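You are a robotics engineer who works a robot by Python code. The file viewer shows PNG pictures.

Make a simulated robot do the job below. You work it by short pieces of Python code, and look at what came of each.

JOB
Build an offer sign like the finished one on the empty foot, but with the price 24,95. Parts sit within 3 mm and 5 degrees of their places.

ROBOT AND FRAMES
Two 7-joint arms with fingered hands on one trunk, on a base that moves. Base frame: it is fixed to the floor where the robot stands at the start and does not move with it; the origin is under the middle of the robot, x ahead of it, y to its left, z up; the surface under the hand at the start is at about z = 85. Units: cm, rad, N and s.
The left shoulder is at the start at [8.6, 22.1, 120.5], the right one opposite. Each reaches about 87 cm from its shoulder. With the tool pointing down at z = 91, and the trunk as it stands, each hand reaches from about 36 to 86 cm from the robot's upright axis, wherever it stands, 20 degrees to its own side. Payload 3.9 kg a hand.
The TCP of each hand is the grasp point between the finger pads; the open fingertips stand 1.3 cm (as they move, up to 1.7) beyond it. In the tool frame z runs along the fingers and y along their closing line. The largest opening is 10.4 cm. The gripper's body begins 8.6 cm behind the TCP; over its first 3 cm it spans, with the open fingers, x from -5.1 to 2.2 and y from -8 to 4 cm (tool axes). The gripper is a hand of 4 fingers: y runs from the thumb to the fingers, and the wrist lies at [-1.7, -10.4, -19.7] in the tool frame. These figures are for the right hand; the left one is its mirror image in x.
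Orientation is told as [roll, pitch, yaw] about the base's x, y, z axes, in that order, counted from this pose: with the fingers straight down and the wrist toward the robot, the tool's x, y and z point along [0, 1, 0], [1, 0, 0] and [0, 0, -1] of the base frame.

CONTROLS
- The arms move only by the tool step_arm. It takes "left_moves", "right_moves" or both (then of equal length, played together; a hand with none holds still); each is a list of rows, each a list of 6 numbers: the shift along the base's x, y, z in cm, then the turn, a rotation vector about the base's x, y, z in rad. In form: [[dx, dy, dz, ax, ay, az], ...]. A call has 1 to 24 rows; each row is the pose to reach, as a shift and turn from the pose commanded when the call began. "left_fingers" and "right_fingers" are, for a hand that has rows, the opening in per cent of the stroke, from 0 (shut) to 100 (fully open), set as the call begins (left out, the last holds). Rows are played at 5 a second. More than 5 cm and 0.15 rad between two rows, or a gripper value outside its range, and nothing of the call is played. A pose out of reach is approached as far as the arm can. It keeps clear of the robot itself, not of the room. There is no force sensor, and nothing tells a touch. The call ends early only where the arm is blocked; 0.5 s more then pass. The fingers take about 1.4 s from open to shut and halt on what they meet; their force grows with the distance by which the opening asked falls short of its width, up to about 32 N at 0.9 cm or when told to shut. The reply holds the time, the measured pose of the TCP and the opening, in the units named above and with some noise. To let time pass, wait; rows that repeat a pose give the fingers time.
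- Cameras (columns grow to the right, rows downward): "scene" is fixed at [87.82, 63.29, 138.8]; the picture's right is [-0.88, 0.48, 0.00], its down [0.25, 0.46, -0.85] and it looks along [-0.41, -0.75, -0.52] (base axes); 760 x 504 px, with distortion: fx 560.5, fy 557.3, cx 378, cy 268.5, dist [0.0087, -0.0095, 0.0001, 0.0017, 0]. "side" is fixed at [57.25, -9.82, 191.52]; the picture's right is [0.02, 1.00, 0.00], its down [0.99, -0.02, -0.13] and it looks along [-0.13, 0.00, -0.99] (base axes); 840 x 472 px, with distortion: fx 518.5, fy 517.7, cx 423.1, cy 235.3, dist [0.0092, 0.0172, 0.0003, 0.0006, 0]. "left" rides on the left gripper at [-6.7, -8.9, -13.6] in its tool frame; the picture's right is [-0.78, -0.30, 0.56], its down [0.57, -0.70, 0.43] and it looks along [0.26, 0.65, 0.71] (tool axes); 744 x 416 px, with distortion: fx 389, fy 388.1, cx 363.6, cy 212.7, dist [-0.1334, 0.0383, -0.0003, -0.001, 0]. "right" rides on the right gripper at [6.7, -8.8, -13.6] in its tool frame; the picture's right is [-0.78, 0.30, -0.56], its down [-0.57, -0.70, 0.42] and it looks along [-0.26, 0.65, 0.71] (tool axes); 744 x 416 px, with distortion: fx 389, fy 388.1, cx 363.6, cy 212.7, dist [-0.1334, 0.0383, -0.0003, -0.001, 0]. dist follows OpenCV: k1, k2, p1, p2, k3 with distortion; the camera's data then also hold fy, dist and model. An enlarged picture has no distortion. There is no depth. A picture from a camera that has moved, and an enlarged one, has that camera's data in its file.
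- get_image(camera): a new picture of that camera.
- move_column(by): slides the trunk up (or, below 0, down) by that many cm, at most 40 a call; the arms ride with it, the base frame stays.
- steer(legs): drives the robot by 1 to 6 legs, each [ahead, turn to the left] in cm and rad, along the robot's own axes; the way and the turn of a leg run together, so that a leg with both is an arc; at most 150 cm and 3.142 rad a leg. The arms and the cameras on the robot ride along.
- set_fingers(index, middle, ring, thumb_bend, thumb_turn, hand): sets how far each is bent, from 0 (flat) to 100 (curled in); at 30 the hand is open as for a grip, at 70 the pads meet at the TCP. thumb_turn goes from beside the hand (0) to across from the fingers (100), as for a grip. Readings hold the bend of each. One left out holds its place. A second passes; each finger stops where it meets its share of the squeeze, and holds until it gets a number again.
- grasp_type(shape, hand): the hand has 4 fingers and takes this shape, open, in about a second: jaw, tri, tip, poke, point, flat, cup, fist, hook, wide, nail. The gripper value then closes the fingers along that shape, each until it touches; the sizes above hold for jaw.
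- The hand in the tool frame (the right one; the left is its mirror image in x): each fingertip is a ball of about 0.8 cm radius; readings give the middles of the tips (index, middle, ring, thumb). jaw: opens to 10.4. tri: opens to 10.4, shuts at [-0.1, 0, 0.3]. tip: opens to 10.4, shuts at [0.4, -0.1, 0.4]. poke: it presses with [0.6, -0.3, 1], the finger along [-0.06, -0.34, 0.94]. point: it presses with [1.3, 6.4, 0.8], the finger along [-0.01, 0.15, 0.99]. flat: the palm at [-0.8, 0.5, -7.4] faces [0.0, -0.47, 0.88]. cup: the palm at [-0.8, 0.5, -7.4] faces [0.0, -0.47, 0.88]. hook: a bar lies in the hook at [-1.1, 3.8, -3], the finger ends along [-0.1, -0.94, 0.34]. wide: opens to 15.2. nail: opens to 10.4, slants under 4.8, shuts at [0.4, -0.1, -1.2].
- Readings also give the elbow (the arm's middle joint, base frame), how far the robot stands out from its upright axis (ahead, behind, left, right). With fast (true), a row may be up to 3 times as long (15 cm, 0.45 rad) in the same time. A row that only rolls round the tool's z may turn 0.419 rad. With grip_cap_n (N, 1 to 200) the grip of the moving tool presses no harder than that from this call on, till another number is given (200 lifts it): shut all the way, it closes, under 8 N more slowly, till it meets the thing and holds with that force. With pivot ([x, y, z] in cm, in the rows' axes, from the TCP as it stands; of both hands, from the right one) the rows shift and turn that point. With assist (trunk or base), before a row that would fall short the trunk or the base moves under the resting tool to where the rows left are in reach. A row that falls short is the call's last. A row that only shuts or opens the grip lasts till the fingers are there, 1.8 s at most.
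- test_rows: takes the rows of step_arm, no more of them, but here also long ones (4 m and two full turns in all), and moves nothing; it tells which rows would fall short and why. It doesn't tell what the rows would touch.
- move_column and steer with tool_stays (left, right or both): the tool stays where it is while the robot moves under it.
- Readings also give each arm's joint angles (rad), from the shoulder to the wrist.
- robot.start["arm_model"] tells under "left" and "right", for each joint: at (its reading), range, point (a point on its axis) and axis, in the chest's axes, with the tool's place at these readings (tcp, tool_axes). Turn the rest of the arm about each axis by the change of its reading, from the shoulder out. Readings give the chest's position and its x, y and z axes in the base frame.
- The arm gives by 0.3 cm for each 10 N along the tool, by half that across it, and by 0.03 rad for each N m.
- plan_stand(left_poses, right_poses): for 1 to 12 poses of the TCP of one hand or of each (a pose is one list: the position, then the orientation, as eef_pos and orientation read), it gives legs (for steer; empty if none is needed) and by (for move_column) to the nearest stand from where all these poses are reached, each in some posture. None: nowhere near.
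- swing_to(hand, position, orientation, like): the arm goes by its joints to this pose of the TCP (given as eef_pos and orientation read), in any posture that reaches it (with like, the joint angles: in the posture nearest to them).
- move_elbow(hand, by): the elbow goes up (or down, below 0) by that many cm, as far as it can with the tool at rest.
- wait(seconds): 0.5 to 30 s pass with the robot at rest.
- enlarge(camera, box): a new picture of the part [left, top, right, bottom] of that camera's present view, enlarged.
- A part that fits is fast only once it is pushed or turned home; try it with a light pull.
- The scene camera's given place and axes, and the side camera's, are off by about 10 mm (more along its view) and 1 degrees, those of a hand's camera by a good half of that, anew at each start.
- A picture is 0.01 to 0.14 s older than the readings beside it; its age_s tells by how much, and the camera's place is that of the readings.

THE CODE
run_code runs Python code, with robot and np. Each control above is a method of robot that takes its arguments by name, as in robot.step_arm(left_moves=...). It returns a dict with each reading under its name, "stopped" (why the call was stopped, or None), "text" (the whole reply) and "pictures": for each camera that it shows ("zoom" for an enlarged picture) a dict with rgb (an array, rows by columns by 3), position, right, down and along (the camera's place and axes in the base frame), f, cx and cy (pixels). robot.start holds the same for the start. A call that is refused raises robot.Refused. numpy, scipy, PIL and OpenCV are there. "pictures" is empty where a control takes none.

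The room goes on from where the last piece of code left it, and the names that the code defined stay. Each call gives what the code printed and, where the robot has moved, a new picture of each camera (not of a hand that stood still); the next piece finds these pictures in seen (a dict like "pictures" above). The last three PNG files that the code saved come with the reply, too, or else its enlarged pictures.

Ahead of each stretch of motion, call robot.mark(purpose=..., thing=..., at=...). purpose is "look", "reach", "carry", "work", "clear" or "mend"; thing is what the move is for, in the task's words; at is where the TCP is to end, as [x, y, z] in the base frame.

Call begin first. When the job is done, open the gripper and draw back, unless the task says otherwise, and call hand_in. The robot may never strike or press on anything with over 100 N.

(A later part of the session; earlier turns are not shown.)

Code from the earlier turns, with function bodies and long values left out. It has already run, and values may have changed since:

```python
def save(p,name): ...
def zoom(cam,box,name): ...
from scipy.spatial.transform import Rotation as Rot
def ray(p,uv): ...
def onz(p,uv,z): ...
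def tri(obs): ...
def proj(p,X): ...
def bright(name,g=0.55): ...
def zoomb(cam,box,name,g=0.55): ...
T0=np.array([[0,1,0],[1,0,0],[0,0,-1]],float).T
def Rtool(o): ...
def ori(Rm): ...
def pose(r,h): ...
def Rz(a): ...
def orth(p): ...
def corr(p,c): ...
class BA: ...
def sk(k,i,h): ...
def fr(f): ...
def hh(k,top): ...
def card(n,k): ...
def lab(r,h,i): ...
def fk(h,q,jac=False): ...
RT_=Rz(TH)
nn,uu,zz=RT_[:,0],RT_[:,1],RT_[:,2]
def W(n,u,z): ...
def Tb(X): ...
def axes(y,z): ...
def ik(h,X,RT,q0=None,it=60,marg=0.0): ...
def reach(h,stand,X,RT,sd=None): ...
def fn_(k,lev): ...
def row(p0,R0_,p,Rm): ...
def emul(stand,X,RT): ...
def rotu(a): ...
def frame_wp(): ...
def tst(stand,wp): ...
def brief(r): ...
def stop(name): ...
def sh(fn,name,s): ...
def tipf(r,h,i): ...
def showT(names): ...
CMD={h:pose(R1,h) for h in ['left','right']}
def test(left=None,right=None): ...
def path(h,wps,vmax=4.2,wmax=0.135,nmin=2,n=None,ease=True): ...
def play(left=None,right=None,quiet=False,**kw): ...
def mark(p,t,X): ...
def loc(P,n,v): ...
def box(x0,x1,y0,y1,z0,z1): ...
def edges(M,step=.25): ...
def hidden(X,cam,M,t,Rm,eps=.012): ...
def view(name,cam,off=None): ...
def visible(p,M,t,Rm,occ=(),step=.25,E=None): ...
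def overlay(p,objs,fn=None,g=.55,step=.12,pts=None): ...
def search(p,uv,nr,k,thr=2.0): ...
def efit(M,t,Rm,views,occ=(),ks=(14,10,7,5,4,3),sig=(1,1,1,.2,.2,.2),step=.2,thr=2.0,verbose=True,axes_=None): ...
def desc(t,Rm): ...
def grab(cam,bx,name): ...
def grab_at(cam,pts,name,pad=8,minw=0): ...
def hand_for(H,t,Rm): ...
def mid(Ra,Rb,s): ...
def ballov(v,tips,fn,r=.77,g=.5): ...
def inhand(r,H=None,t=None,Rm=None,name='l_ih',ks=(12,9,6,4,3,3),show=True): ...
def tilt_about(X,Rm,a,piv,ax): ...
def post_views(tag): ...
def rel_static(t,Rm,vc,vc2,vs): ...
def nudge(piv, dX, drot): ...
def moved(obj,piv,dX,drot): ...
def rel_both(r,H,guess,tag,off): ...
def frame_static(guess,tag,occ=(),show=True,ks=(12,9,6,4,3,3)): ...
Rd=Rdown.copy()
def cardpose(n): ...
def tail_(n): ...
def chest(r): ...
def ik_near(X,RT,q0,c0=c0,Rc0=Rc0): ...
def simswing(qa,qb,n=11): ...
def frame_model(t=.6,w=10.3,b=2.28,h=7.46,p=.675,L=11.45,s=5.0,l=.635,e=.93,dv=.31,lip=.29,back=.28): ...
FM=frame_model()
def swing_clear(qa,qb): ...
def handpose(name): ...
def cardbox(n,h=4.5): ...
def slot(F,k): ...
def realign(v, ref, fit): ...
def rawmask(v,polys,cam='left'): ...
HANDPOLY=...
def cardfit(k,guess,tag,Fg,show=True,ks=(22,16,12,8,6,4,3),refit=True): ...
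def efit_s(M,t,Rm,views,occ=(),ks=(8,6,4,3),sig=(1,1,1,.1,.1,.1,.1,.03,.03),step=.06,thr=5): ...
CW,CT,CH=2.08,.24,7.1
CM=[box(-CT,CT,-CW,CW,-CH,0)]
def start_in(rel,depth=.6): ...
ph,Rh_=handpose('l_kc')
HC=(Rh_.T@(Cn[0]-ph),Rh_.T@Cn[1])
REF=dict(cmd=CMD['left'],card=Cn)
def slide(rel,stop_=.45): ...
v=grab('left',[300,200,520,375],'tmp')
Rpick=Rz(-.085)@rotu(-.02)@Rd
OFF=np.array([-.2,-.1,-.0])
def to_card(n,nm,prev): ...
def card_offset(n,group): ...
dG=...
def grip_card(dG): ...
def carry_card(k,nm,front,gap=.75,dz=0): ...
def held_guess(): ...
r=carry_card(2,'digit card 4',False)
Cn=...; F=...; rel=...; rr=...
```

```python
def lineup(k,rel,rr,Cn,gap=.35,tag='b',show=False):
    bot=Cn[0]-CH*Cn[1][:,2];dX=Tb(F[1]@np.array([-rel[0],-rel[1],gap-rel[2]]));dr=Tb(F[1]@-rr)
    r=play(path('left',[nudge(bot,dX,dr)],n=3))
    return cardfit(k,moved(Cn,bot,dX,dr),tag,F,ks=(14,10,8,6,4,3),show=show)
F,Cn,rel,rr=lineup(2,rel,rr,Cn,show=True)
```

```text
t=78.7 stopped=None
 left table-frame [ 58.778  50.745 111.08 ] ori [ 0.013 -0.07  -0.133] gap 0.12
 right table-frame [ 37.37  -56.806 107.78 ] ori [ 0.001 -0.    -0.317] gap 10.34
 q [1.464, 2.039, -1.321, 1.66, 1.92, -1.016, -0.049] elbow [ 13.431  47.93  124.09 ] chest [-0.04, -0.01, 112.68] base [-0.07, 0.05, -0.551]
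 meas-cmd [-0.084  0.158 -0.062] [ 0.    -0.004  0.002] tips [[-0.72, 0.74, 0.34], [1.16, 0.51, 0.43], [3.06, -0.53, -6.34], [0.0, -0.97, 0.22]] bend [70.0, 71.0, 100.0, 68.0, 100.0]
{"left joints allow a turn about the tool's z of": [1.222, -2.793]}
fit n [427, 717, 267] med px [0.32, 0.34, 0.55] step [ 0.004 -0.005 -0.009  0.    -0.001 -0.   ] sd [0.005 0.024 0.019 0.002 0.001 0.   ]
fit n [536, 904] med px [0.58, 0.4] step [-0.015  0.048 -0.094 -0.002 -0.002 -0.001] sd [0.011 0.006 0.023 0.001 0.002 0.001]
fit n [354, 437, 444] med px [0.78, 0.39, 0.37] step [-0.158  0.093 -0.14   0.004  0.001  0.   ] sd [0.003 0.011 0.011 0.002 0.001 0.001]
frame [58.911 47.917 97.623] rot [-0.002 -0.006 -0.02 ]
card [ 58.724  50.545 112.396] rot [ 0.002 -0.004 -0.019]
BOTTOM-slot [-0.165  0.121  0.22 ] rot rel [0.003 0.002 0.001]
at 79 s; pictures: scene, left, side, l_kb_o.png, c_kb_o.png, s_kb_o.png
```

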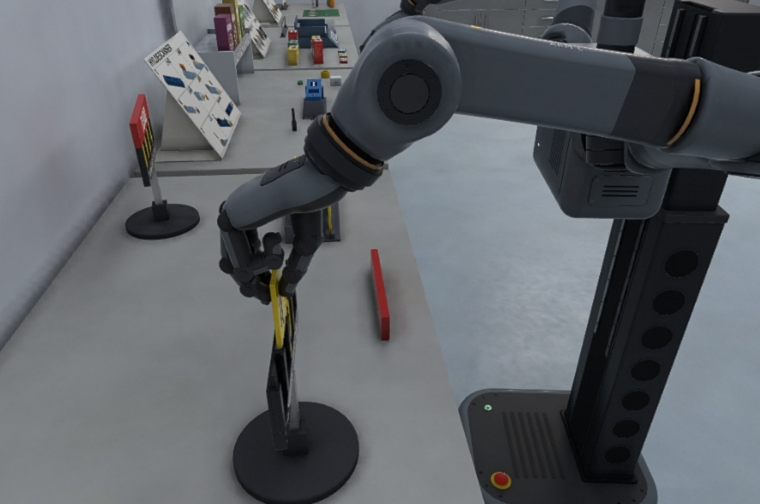

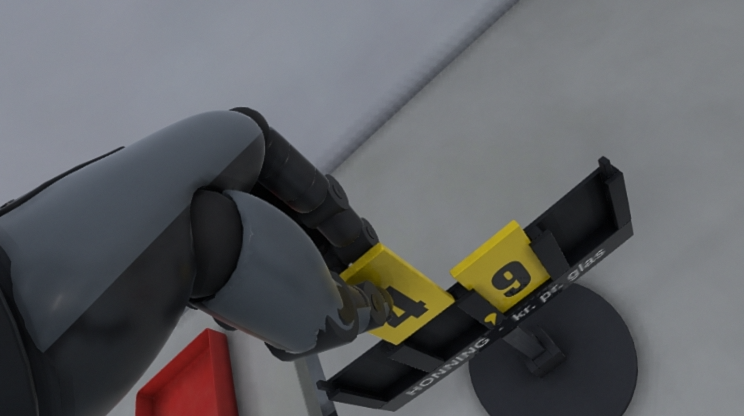

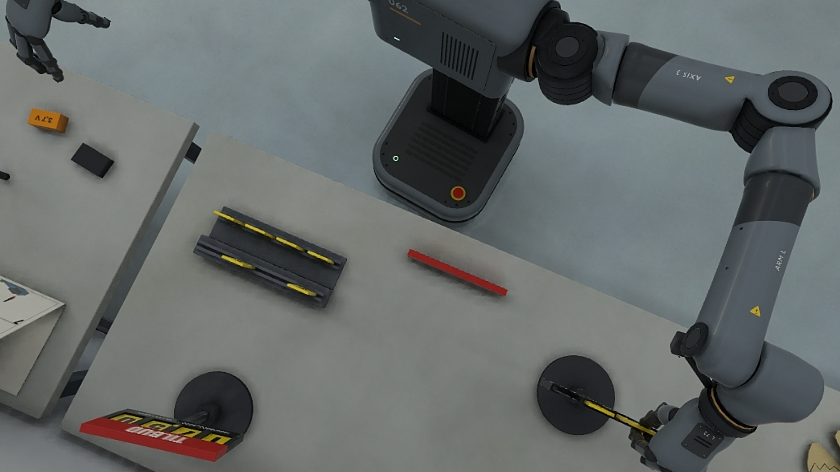

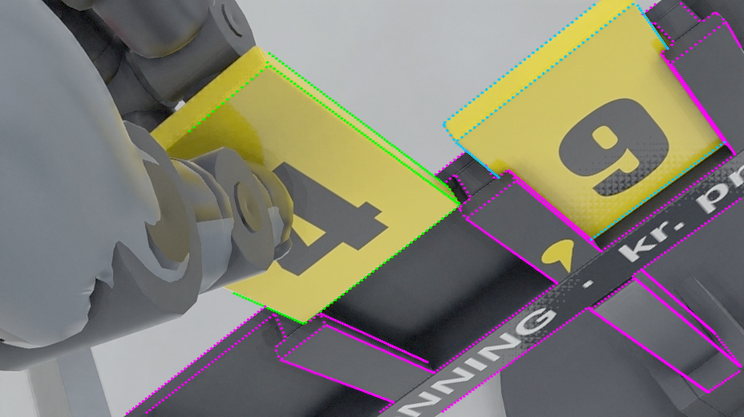

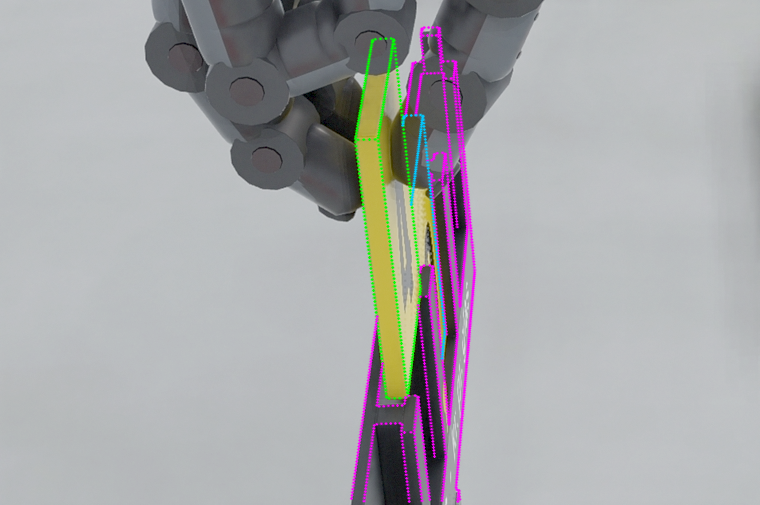

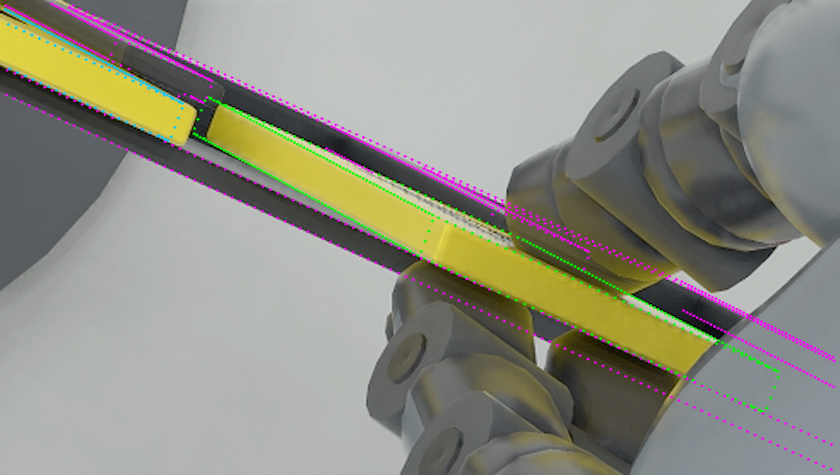

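```python
r,d=start_in(rel,depth=.45)
F,Cn,rel,rr=cardfit(2,(Cn[0]+d,Cn[1]),'c',F,ks=(14,10,8,6,4,3))
```

```text
t=79.8 stopped=None
 left table-frame [ 59.007  50.651 110.38 ] ori [ 0.011 -0.07  -0.133] gap 0.12
 right table-frame [ 37.383 -56.811 107.77 ] ori [ 0.001 -0.    -0.317] gap 10.34
 q [1.454, 2.039, -1.33, 1.667, 1.918, -0.997, -0.045] elbow [ 13.221  48.394 123.67 ] chest [-0.02, -0.02, 112.68] base [-0.07, 0.05, -0.551]
 meas-cmd [-0.018  0.189 -0.093] [-0.001 -0.004  0.002] tips [[-0.72, 0.74, 0.34], [1.16, 0.51, 0.43], [3.06, -0.53, -6.34], [0.0, -0.97, 0.22]] bend [70.0, 71.0, 100.0, 68.0, 100.0]
{"left joints allow a turn about the tool's z of": [1.396, -2.793]}
fit n [423, 721, 251] med px [0.3, 0.35, 0.65] step [ 0.001 -0.013 -0.011  0.     0.     0.   ] sd [0.005 0.024 0.019 0.002 0.001 0.   ]
fit n [524, 901] med px [0.56, 0.41] step [ 0.068  0.222 -0.122  0.    -0.003  0.   ] sd [0.01  0.006 0.022 0.001 0.002 0.001]
fit n [355, 432, 435] med px [0.91, 0.31, 0.41] step [ 0.002 -0.003  0.029 -0.002  0.002 -0.001] sd [0.003 0.011 0.011 0.002 0.001 0.001]
frame [58.912 47.903 97.612] rot [-0.001 -0.006 -0.02 ]
card [ 58.888  50.417 111.757] rot [-0.001 -0.003 -0.02 ]
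BOTTOM-slot [-0.015 -0.002 -0.411] rot rel [ 0.001  0.003 -0.001]
at 80 s; pictures: scene, left, side, l_kc_o.png, c_kc_o.png, s_kc_o.png
```

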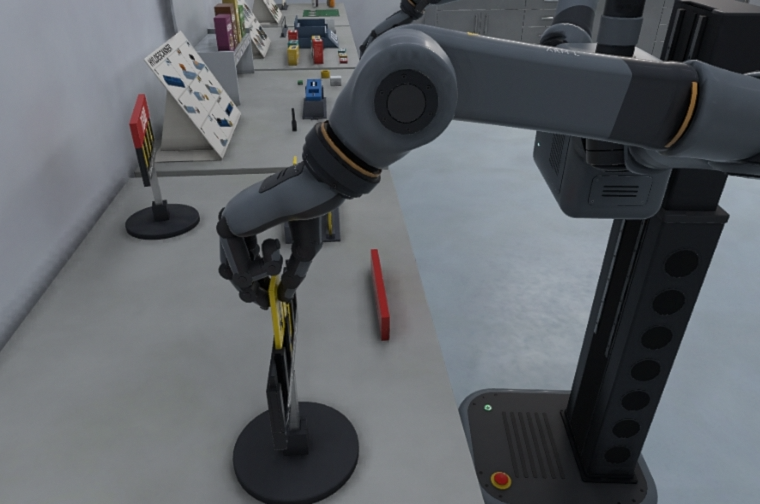

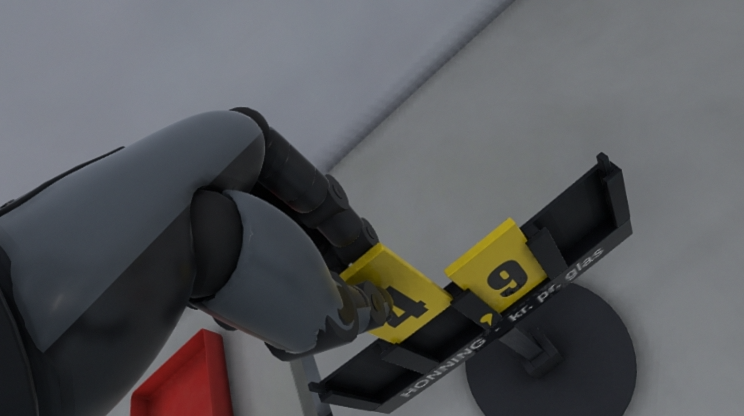

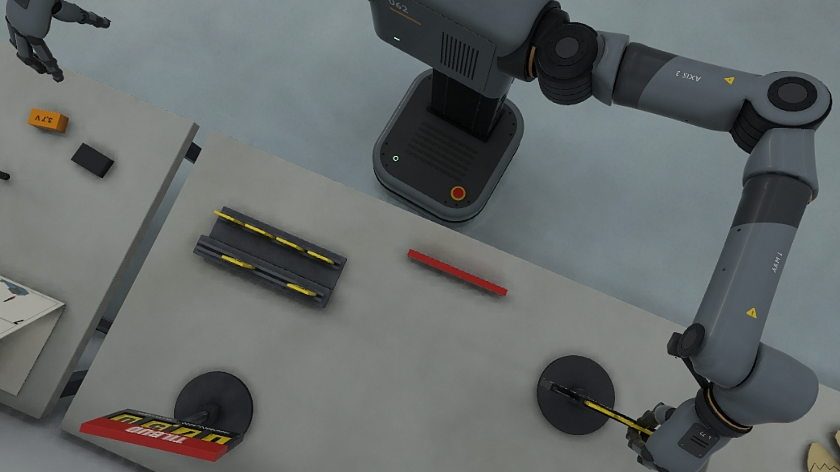

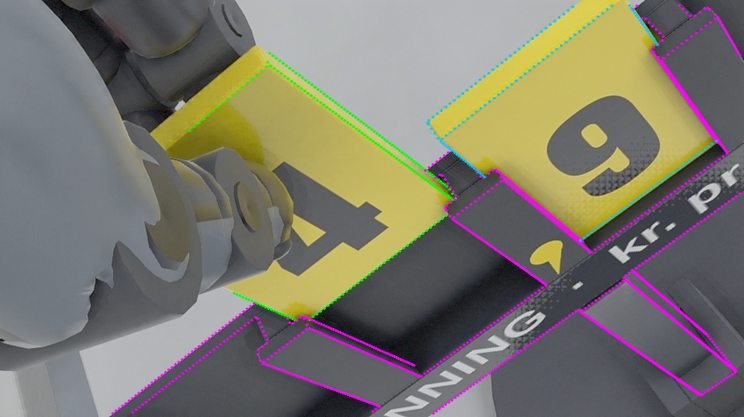

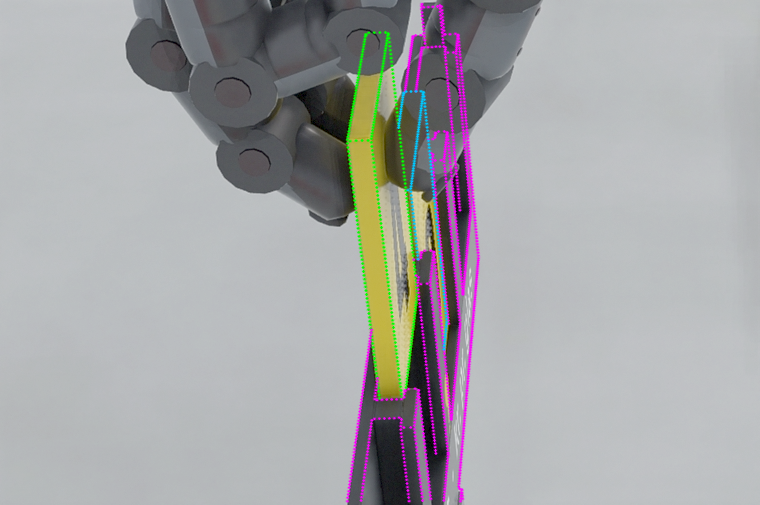

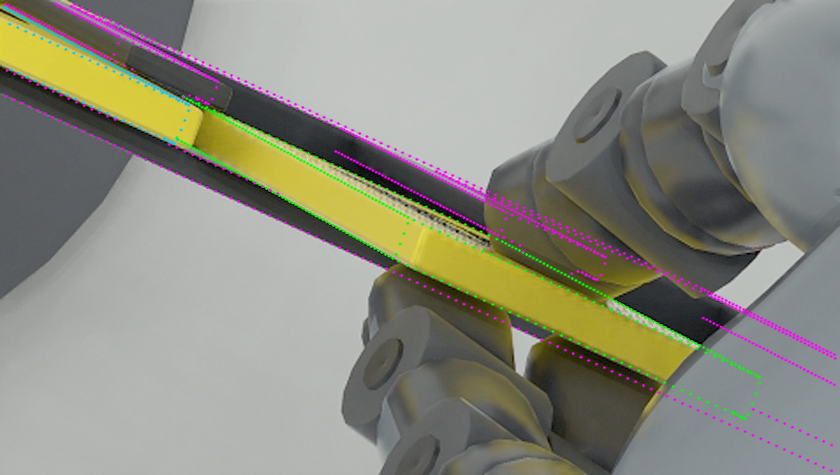

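```python
ph,Rh_=handpose('l_kc');HC2=(Rh_.T@(Cn[0]-ph),Rh_.T@Cn[1]);print(HC2[0],Rot.from_matrix(T0@HC2[1]).as_rotvec())
REF2=dict(cmd=CMD['left'],card=Cn)
r=slide(rel,stop_=.95)
Rpick=Rz(-.095)@rotu(-.045)@Rd
OFF=np.array([-.1,-.1,0])
def to_card(n,nm,prev,op=22):
    Xa,Ra=CMD['left'];mark('clear',prev,Xa+zz*4)
    r=play([(Xa,Ra)],left_fingers=op,quiet=True)
    c=cardpose(n);Xp=W(*(c+OFF))+zz*2.6
    mark('reach',nm,W(c[0],c[1],c[2]-.7))
    ua=Tb(Xa)[1]
    wp=[(Xa+zz*3.2,Ra),(W(58.9,min(ua-6,37),111),Ra),(W(56,c[1]+22,104),Rpick),(Xp+W(0,4,3.2),Rpick),(Xp,Rpick)]
    pa=[(Xa+zz*1.2,Ra)]+path('left',wp,vmax=4.5);tt=test(pa[:24]);print(len(pa),tt,test(wp+[(Xp-zz*3.4,Rpick)]))
    if 'every' not in tt: return None
    return play(pa)
r=to_card('f2','digit card 2','digit card 4');R30=r
if r: 
    dG=card_offset('f2',['f2','f3','b2']);print(Tb(dG))
    PLACED=[(slot(F,k)+F[1][:,2]*(CH-5.18),F[1]) for k in (3,2)]
    F=frame_static((F[0]+W(0,.1,.06),F[1]),'c',occ=[(CM,)+p for p in PLACED])
```

```text
[-0.369 -0.047 -1.336] [-0.013  0.066  0.114]
t=81.2 stopped=None
 left table-frame [ 58.981  50.683 106.68 ] ori [ 0.011 -0.07  -0.133] gap 0.12
 right table-frame [ 37.405 -56.812 107.76 ] ori [ 0.001 -0.    -0.317] gap 10.34
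 q [1.398, 2.051, -1.377, 1.716, 1.918, -0.887, -0.047] elbow [ 13.144  48.03  123.66 ] chest [-0.01, -0.03, 112.68] base [-0.07, 0.05, -0.551]
 meas-cmd [-0.08   0.225  0.025] [-0.001 -0.004  0.002] tips [[-0.72, 0.74, 0.34], [1.16, 0.51, 0.43], [3.06, -0.53, -6.34], [0.0, -0.97, 0.22]] bend [70.0, 71.0, 100.0, 68.0, 100.0]
{"left joints allow a turn about the tool's z of": [1.396, -2.967]}
{"left joints allow a turn about the tool's z of": [1.396, -2.967]}
20 every row is in reach every row is in reach
t=87.0 stopped=None
 left table-frame [ 53.474 -21.702  95.03 ] ori [-0.    -0.045 -0.096] gap 2.35
 right table-frame [ 37.399 -56.847 107.75 ] ori [ 0.001 -0.    -0.317] gap 10.34
 q [1.642, 0.4, -1.471, 1.703, 0.948, -1.459, 1.751] elbow [ 40.259  16.153 117.06 ] chest [-0.02, -0.06, 112.73] base [-0.07, 0.05, -0.551]
 meas-cmd [-0.312 -0.112 -0.042] [ 0.002 -0.    -0.001] tips [[-0.81, 1.89, 0.4], [1.09, 1.84, 0.44], [3.03, -0.74, -5.41], [-0.03, -1.98, 0.32]] bend [61.0, 61.0, 95.0, 61.0, 100.0]
{"left joints allow a turn about the tool's z of": [2.443, -1.222]}
fit n [365] med px [0.46] step [-0.166  0.045  0.044 -0.002 -0.001  0.001] sd [0.039 0.014 0.065 0.003 0.004 0.003]
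hand by cam [ 53.357 -21.694  95.003] card [ 53.72  -21.445  92.517] [ 53.886 -21.49   92.472] card top in hand [0.276 0.223 2.5  ]
[ 0.519  0.285 -3.18 ]
fit n [857, 695, 977] med px [0.38, 0.36, 0.47] step [-0.006 -0.016 -0.015 -0.     0.001 -0.001] sd [0.005 0.028 0.022 0.003 0.001 0.   ]
frame [58.906 47.988 97.657] rot [-0.002 -0.005 -0.021] top centre [ 58.87   48.001 105.117]
at 87 s; pictures: scene, left, side, l_c1_o.png, c_ftc_o.png, s_fc_o.png
```

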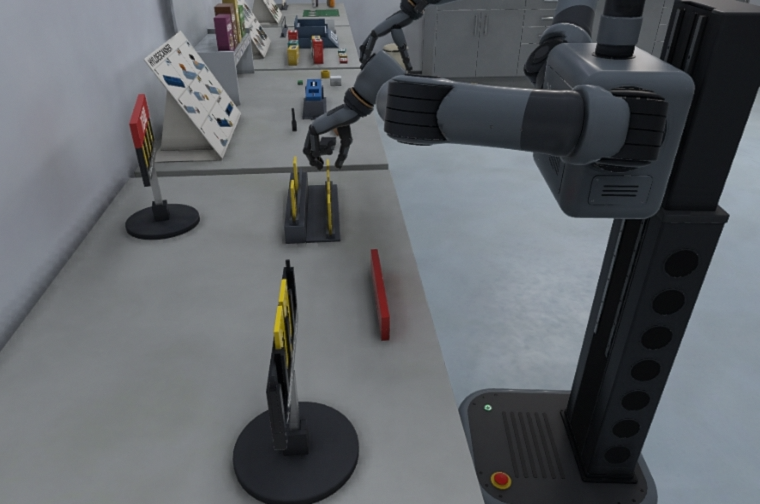

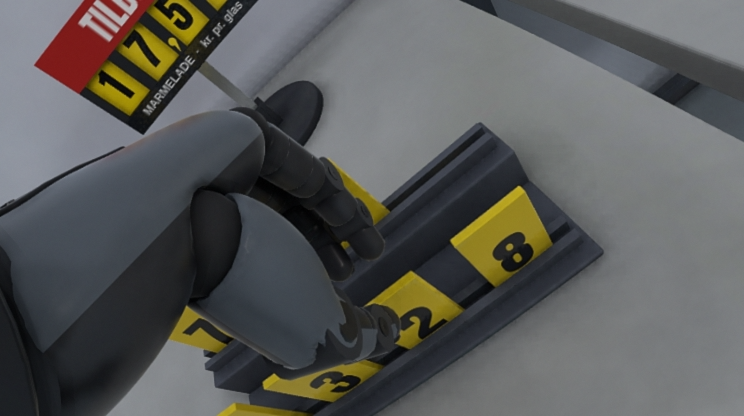

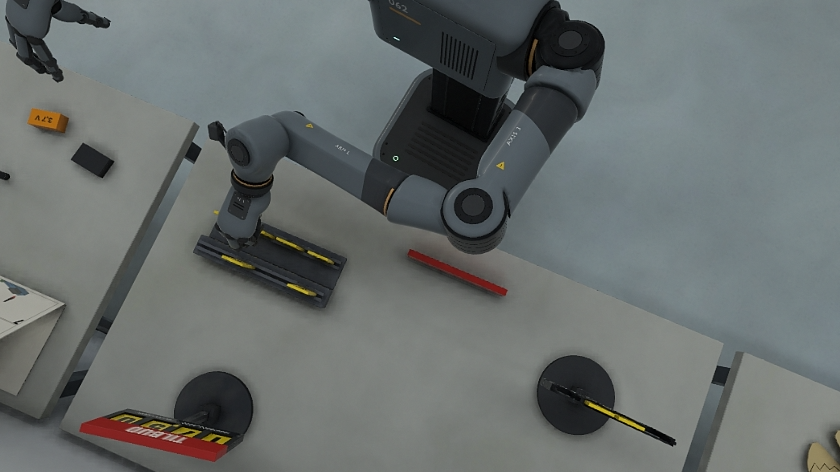

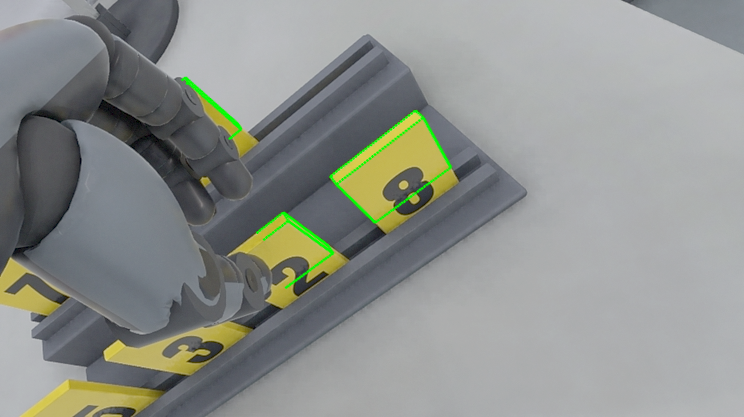

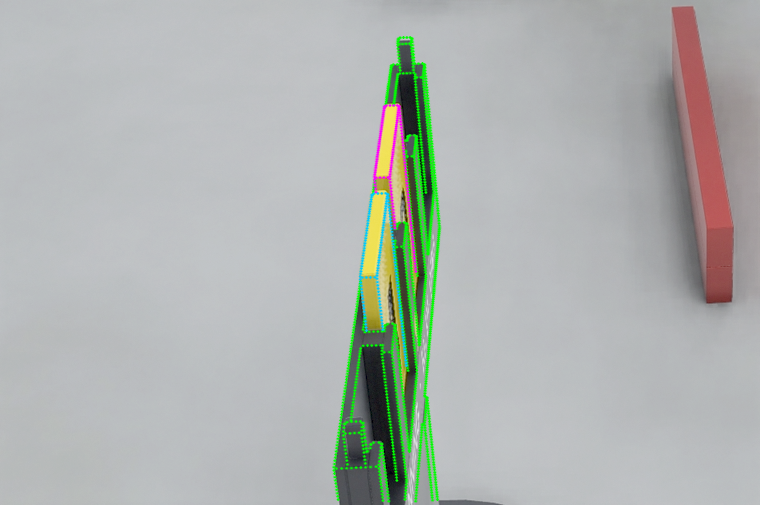

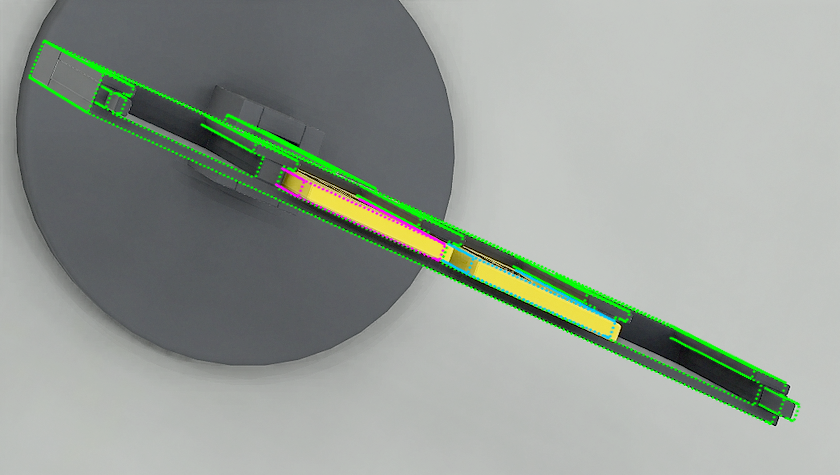

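```python
REF1=REF
REF=dict(cmd=((REF1['cmd'][0]-REF1['card'][0])*.6+(REF2['cmd'][0]-REF2['card'][0])*.4+W(-.05,0,.1),mid(REF1['cmd'][1],REF2['cmd'][1],.5)),card=(np.zeros(3),None))
HC=((HC[0]+HC2[0])/2+np.array([.1,0,.15]),mid(HC[1],HC2[1],.5))
r=grip_card(W(.38,.2,-3.15))
r=carry_card(1,'digit card 2',True,gap=1.55);R31=r
if r: F,Cn,rel,rr=cardfit(1,held_guess(),'a',F)
```

```text
{"left joints allow a turn about the tool's z of": [2.443, -1.222]}
t=89.8 stopped=None
 left table-frame [ 53.966 -21.359  91.82 ] ori [-0.    -0.046 -0.09 ] gap 0.14
 right table-frame [ 37.395 -56.838 107.75 ] ori [ 0.003 -0.    -0.317] gap 10.34
 q [1.593, 0.386, -1.513, 1.684, 0.892, -1.426, 1.775] elbow [ 40.285  16.121 115.17 ] chest [-0.03, -0.05, 112.73] base [-0.07, 0.05, -0.551]
 meas-cmd [-0.2    0.031 -0.102] [ 0.002 -0.001  0.005] tips [[-0.63, 0.66, 0.4], [1.12, 0.63, 0.29], [3.05, -0.65, -5.93], [0.01, -1.04, 0.17]] bend [70.0, 71.0, 98.0, 68.0, 100.0]
{"left joints allow a turn about the tool's z of": [2.443, -1.222]}
24 every row is in reach every row is in reach
[[ 59.119  37.98  114.599]
 [ 59.119  42.446 114.593]
 [ 59.119  46.911 114.577]
 [ 59.119  51.377 114.544]
 [ 59.119  54.502 114.502]
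 [ 59.119  55.525 113.72 ]
 [ 59.119  55.525 113.12 ]
 [ 59.119  55.525 112.82 ]]
t=95.0 stopped=None
 left table-frame [ 59.174  55.773 112.85 ] ori [ 0.002 -0.052 -0.117] gap 0.11
 right table-frame [ 37.396 -56.816 107.76 ] ori [ 0.001 -0.    -0.317] gap 10.34
 q [1.281, 1.96, -1.11, 1.407, 1.991, -1.122, -0.197] elbow [ 15.478  47.768 123.79 ] chest [-0.01, -0.02, 112.69] base [-0.07, 0.05, -0.551]
 meas-cmd [0.055 0.248 0.03 ] [-0.002 -0.003  0.004] tips [[-0.76, 0.68, 0.39], [1.12, 0.63, 0.29], [2.97, -0.42, -6.38], [0.01, -1.04, 0.17]] bend [70.0, 71.0, 100.0, 68.0, 100.0]
{"left joints allow a turn about the tool's z of": [0.873, -2.618]}
fit n [584, 670, 241] med px [0.3, 0.36, 0.4] step [-0.    -0.046 -0.011 -0.     0.001  0.   ] sd [0.005 0.026 0.022 0.002 0.001 0.001]
fit n [289, 804] med px [0.5, 0.37] step [ 0.131  0.136 -0.061 -0.002 -0.004  0.002] sd [0.01  0.008 0.025 0.002 0.002 0.001]
fit n [234, 414, 268] med px [0.43, 0.43, 0.26] step [ 0.137 -0.072 -0.481  0.012  0.024  0.069] sd [0.004 0.01  0.02  0.003 0.001 0.001]
frame [58.906 47.942 97.646] rot [-0.002 -0.004 -0.02 ]
card [ 59.2    55.618 113.402] rot [0.009 0.019 0.054]
BOTTOM-slot [0.033 0.219 1.214] rot rel [0.011 0.023 0.074]
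at 95 s; pictures: scene, left, side, l_ka_o.png, c_ka_o.png, s_ka_o.png
```

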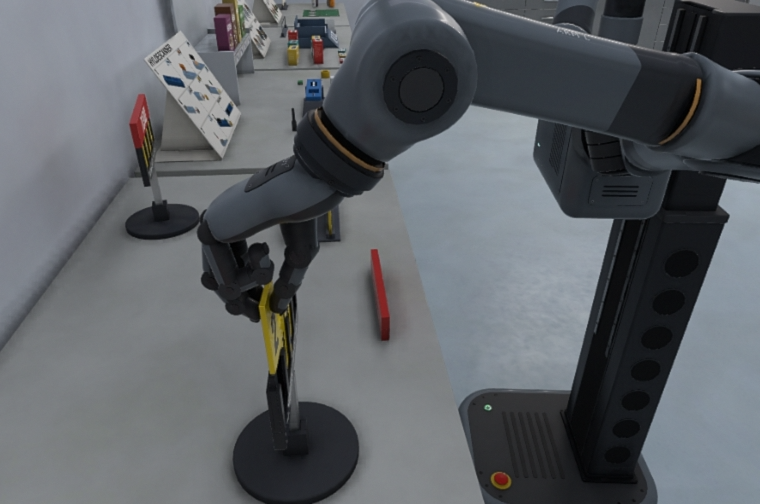

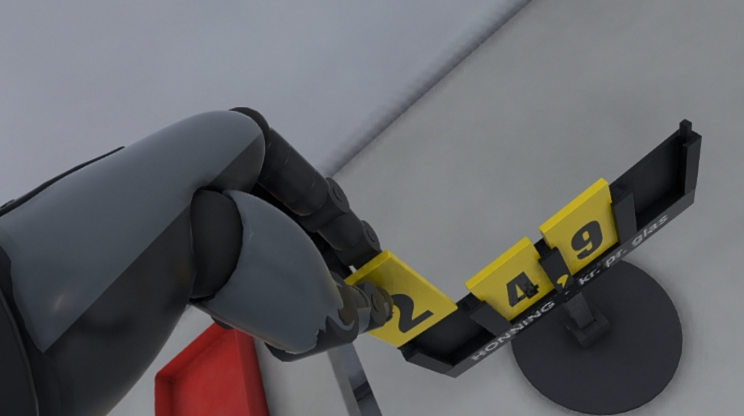

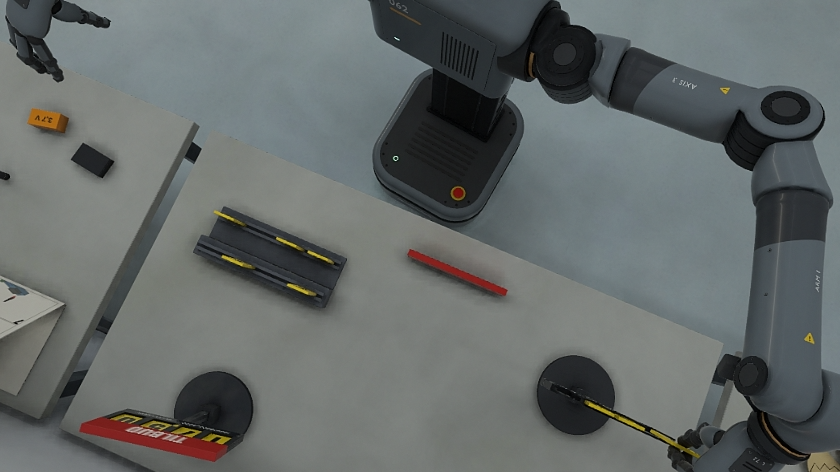

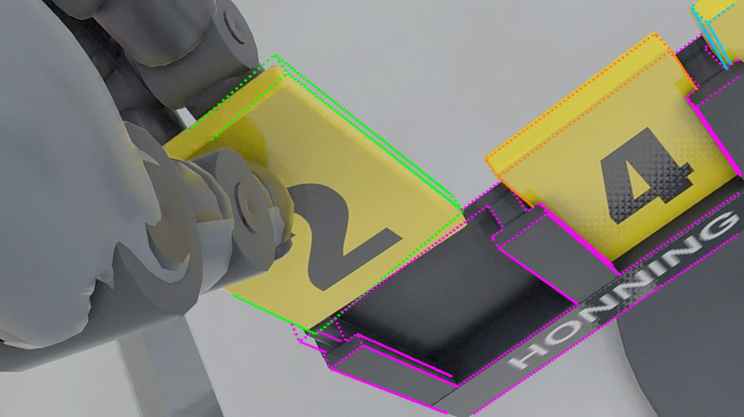

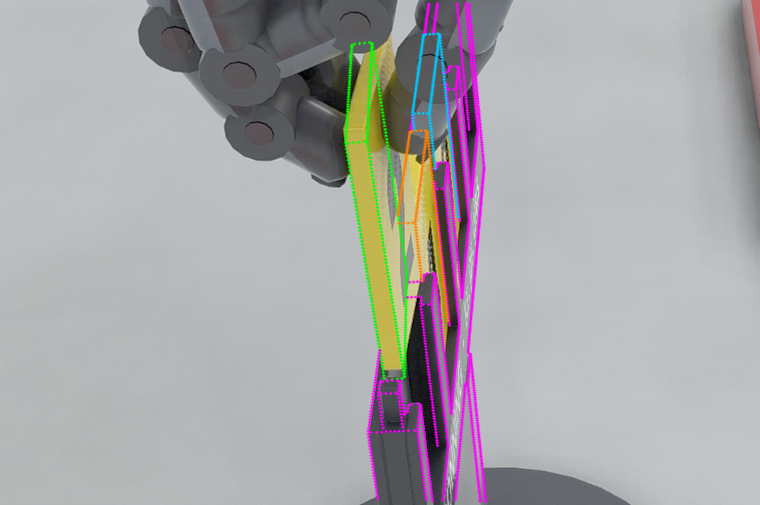

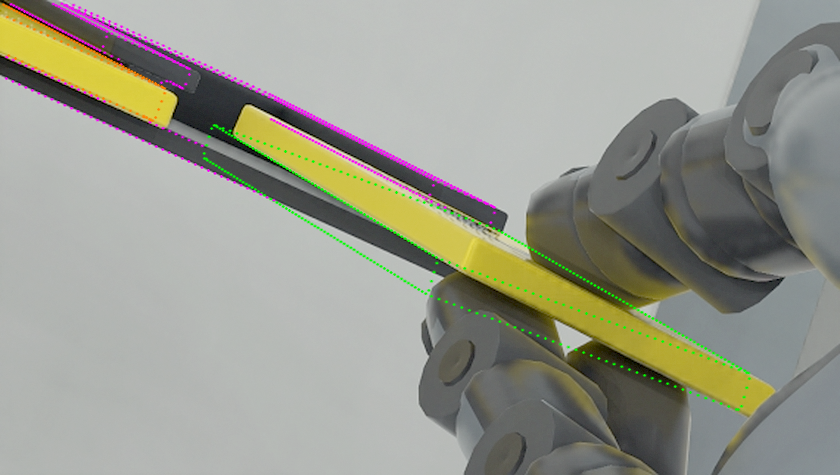

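```python
def support(M,t,Rm,views,occ,tol=2.5):
    E=edges(M,.08);out=[]
    for p in views:
        P,D=visible(p,M,t,Rm,occ,E=E)
        if len(P)==0: continue
        uv=proj(p,P@Rm.T+t);tg=proj(p,(P+.05*D)@Rm.T+t)-uv;tg/=np.linalg.norm(tg,axis=1)[:,None]+1e-9;nr=np.stack([tg[:,1],-tg[:,0]],1)
        d,ok,g=search(p,uv,nr,4,5);out.append(np.mean(ok*(np.abs(d)<tol)*np.minimum(1,g/15)))
    return out
def cardfit(k,guess,tag,Fg,show=True,ks=(22,16,12,8,6,4,3),multi=True):
    s=slot(Fg,k);occ=[(CM,)+c for c in PLACED]
    pts=np.array([guess[0]+guess[1]@np.array(p) for p in [(0,CW,0),(0,-CW,0),(0,CW,-CH),(0,-CW,-CH)]]+[s+uu*3.2,s-uu*3.2,s+uu*3-zz*1.5])
    vc=grab_at('scene',pts,'c_k'+tag,7);vs=grab_at('side',pts,'s_k'+tag,10)
    fp=np.array([Fg[0]+Fg[1]@np.array(p) for p in [(0,10.3,4),(0,-10.3,4),(0,10.3,9),(0,-10.3,9)]])
    vc2=grab_at('scene',fp,'c_kf'+tag,6)
    vl=grab('left',[320,225,520,375],'l_k'+tag);vl2=grab('left',[255,100,744,416],'l_kf'+tag)
    rawmask(vl,[HANDPOLY]);rawmask(vl2,[HANDPOLY])
    vs['position']=vs['position']-uu*.12*(1)  # the side view sees everything here 1.2 mm further left
    held=[(CM,)+tuple(guess)]
    Fn=efit(FM,*Fg,[vc,vc2,vs],occ=occ+held,ks=(8,6,4,3,3),sig=(.3,.03,.02,.003,.02,.03))
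    Fh=efit(FM,*Fn,[vl,vl2],occ=occ+held,ks=(16,12,8,6,4,3,3),sig=(.5,.5,.5,.006,.006,.006),thr=1.5)
    vl=realign(vl,Fn,Fh);D=Fn[1]@Fh[1].T;g2=(Fn[0]+D@(guess[0]-Fh[0]),D@guess[1])
    O=occ+[(FM,)+tuple(Fn)];best=None
    starts=[guess]+([g2]+[(g2[0]+zz*dz,Rz(a)@g2[1]) for a in (-.06,.05) for dz in (-.2,.2)] if multi else [])
    for g in starts:
        Cn=efit(CM,*g,[vl,vc,vs],occ=O,ks=ks,step=.06,thr=5,sig=(.6,.6,.6,.08,.08,.08),verbose=False);sc=support(CM,*Cn,[vl,vc,vs],O)
        if best is None or sum(sc)>sum(best[1]): best=(Cn,sc)
    Cn=best[0];print('support',np.round(best[1],2))
    s=slot(Fn,k);bot=Cn[0]-CH*Cn[1][:,2]
    print('frame',desc(*Fn));print('card',desc(*Cn));rel=Fn[1].T@(bot-s);rr=Rot.from_matrix(Fn[1].T@Cn[1]).as_rotvec()
    print('BOTTOM-slot',rel,'rot rel',rr)
    if show:
        for v in (vl,vc,vs): overlay(v,[(CM,)+Cn,(FM,)+tuple(Fn)]+occ,step=.1)
    return Fn,Cn,rel,rr
F,Cn,rel,rr=cardfit(1,held_guess(),'a',F)
```

```text
fit n [584, 668, 294] med px [0.33, 0.34, 0.54] step [ 0.001 -0.022 -0.009 -0.     0.    -0.   ] sd [0.005 0.021 0.017 0.002 0.001 0.001]
fit n [290, 818] med px [0.53, 0.37] step [ 0.129  0.155 -0.051 -0.003 -0.004  0.002] sd [0.011 0.009 0.026 0.002 0.002 0.001]
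support [0.58 0.67 0.77]
frame [58.907 47.92  97.637] rot [-0.002 -0.003 -0.02 ]
card [ 58.983  55.587 113.746] rot [ 0.008  0.022 -0.061]
BOTTOM-slot [-0.2    0.206  1.569] rot rel [ 0.01   0.025 -0.041]
at 95 s; pictures: l_ka_o.png, c_ka_o.png, s_ka_o.png
```

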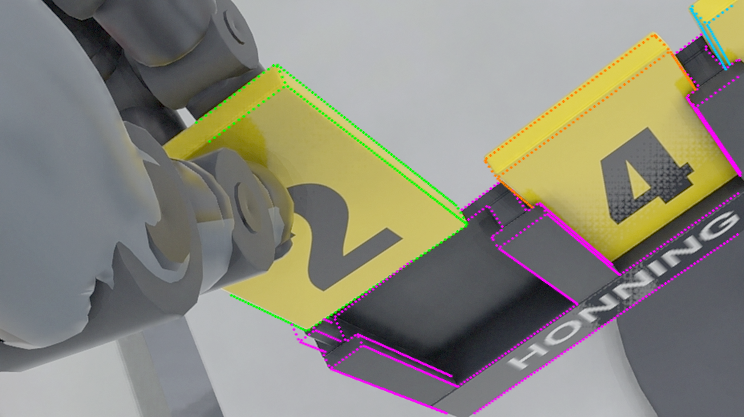

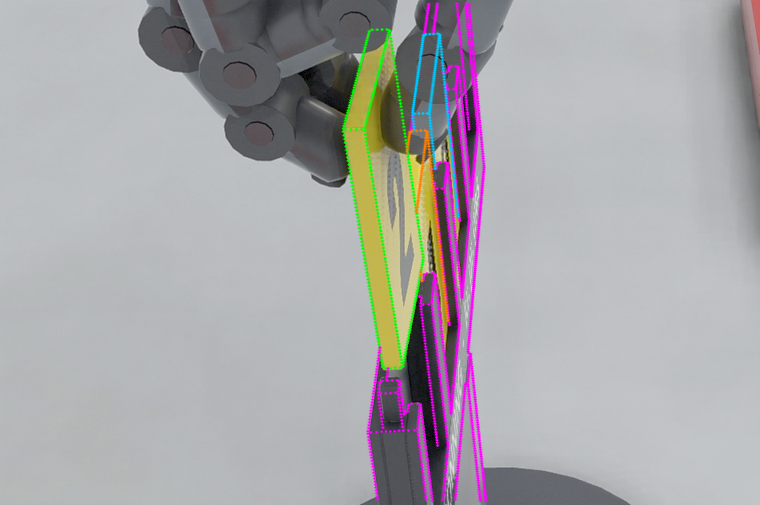

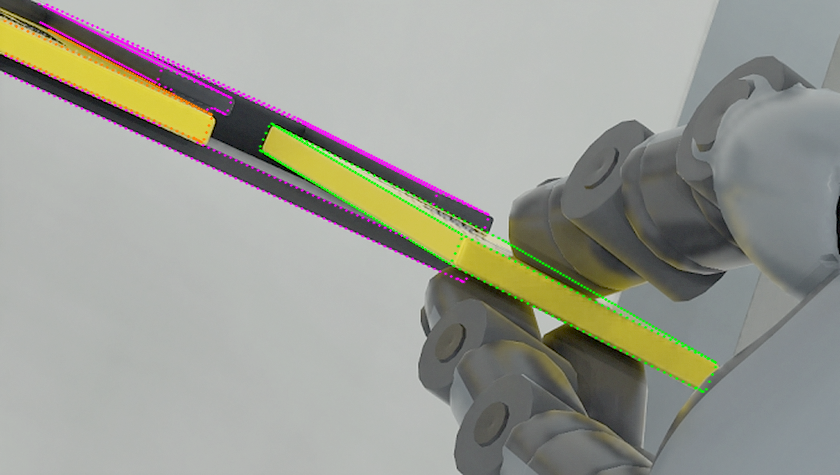

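```python
def lineup(k,rel,rr,Cn,gap=.4,bias=0,tag='b',show=True):
    bot=Cn[0]-CH*Cn[1][:,2];dX=Tb(F[1]@np.array([-rel[0],-rel[1]+bias,gap-rel[2]]));dr=Tb(F[1]@-rr)
    r=play([nudge(bot,dX*[.9,.9,.15],dr*.7),nudge(bot,dX*[1,1,.7],dr),nudge(bot,dX,dr)])
    return cardfit(k,moved(Cn,bot,dX,dr),tag,F,ks=(16,12,8,6,4,3),show=show)
F,Cn,rel,rr=lineup(1,rel,rr,Cn,bias=-.04)
```

```text
t=96.1 stopped=None
 left table-frame [ 59.136  55.592 111.69 ] ori [-0.007 -0.075 -0.076] gap 0.0
 right table-frame [ 37.383 -56.811 107.77 ] ori [ 0.001 -0.    -0.317] gap 10.34
 q [1.253, 1.995, -1.133, 1.47, 1.991, -1.04, -0.14] elbow [ 14.544  47.894 123.91 ] chest [-0.03, -0.01, 112.69] base [-0.07, 0.05, -0.551]
 meas-cmd [-0.032  0.243  0.032] [-0.003  0.     0.003] tips [[-0.76, 0.68, 0.39], [1.01, 0.57, 0.37], [2.97, -0.42, -6.38], [-0.02, -0.96, 0.38]] bend [70.0, 70.0, 100.0, 69.0, 100.0]
{"left joints allow a turn about the tool's z of": [0.873, -2.618]}
fit n [531, 646, 284] med px [0.32, 0.35, 0.5] step [ 0.002 -0.013 -0.007 -0.001 -0.    -0.   ] sd [0.005 0.021 0.017 0.002 0.001 0.001]
fit n [312, 852] med px [0.41, 0.36] step [ 0.089 -0.003 -0.014 -0.001 -0.003  0.001] sd [0.011 0.008 0.024 0.002 0.002 0.001]
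support [0.57 0.72 0.75]
frame [58.909 47.908 97.63 ] rot [-0.003 -0.004 -0.02 ]
card [ 59.104  55.498 112.457] rot [-0.042 -0.    -0.051]
BOTTOM-slot [ 0.072 -0.232  0.297] rot rel [-0.039  0.003 -0.03 ]
at 96 s; pictures: scene, left, side, l_kb_o.png, c_kb_o.png, s_kb_o.png
```

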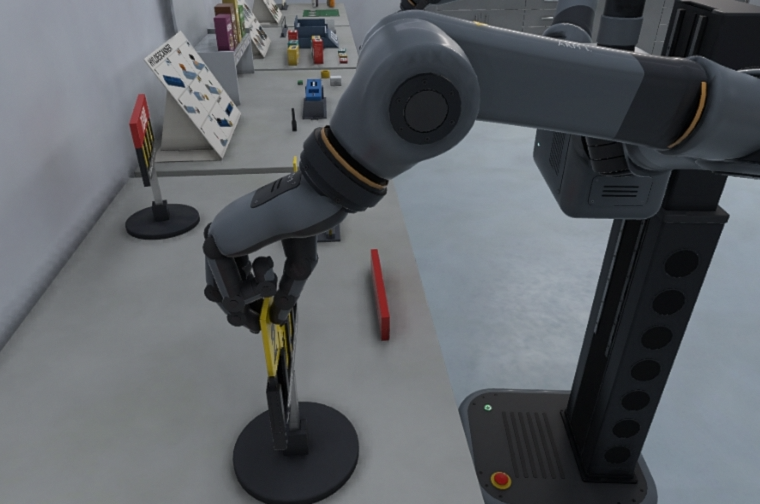

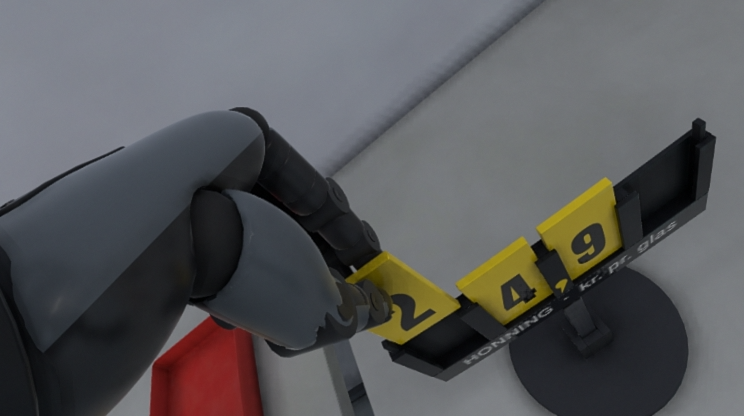

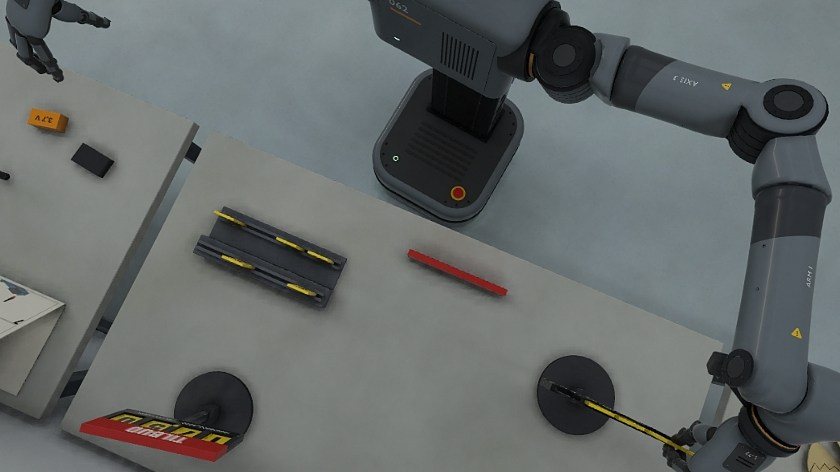

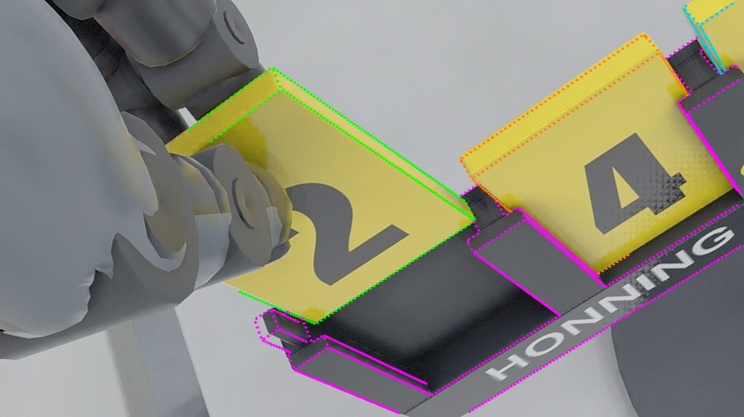

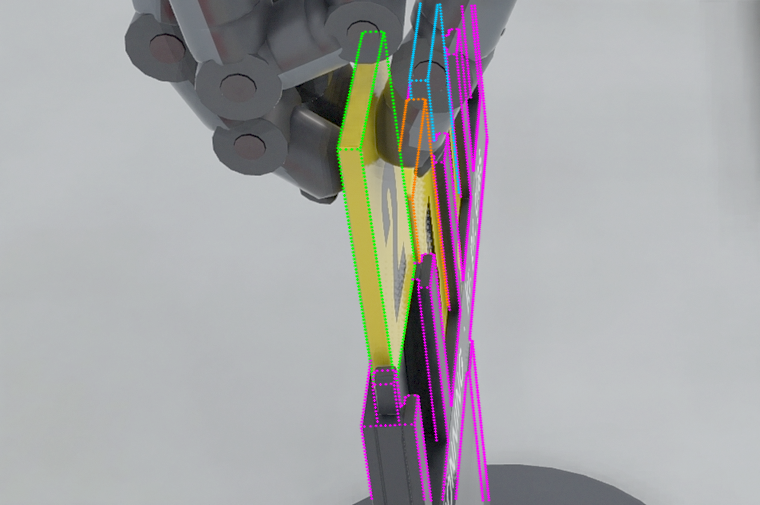

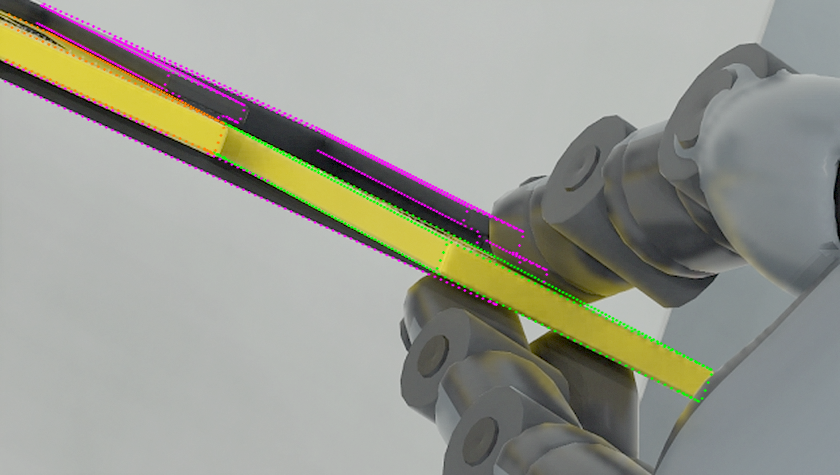

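```python
bot=Cn[0]-CH*Cn[1][:,2];dX=Tb(F[1]@np.array([-rel[0],-rel[1]-.03,0]));dr=Tb(F[1]@-rr)
r=play([nudge(bot,dX*.6,dr*.6),nudge(bot,dX,dr)])
F,Cn,rel,rr=cardfit(1,moved(Cn,bot,dX,dr),'b',F,ks=(16,12,8,6,4,3))
```

```text
t=96.8 stopped=None
 left table-frame [ 59.106  55.414 111.87 ] ori [ 0.037 -0.076 -0.045] gap 0.0
 right table-frame [ 37.396 -56.816 107.76 ] ori [ 0.001 -0.    -0.317] gap 10.34
 q [1.241, 2.018, -1.127, 1.531, 1.92, -1.012, -0.068] elbow [ 13.987  47.863 124.38 ] chest [-0.02, -0.03, 112.69] base [-0.07, 0.05, -0.551]
 meas-cmd [0.031 0.105 0.211] [0.001 0.001 0.006] tips [[-0.76, 0.68, 0.39], [1.01, 0.57, 0.37], [2.97, -0.42, -6.38], [-0.02, -0.96, 0.38]] bend [70.0, 70.0, 100.0, 69.0, 100.0]
{"left joints allow a turn about the tool's z of": [1.047, -2.618]}
fit n [532, 654, 280] med px [0.29, 0.36, 0.44] step [-0.001 -0.016 -0.009 -0.     0.    -0.   ] sd [0.005 0.021 0.017 0.002 0.001 0.001]
fit n [309, 817] med px [0.32, 0.33] step [ 0.053  0.231 -0.126  0.002 -0.002  0.001] sd [0.01  0.008 0.023 0.002 0.002 0.001]
support [0.54 0.75 0.65]
frame [58.908 47.892 97.621] rot [-0.004 -0.004 -0.02 ]
card [ 59.018  55.334 112.545] rot [-0.002 -0.004 -0.018]
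BOTTOM-slot [ 0.013 -0.103  0.39 ] rot rel [0.001 0.    0.002]
at 97 s; pictures: scene, side, l_kb_o.png, c_kb_o.png, s_kb_o.png
```

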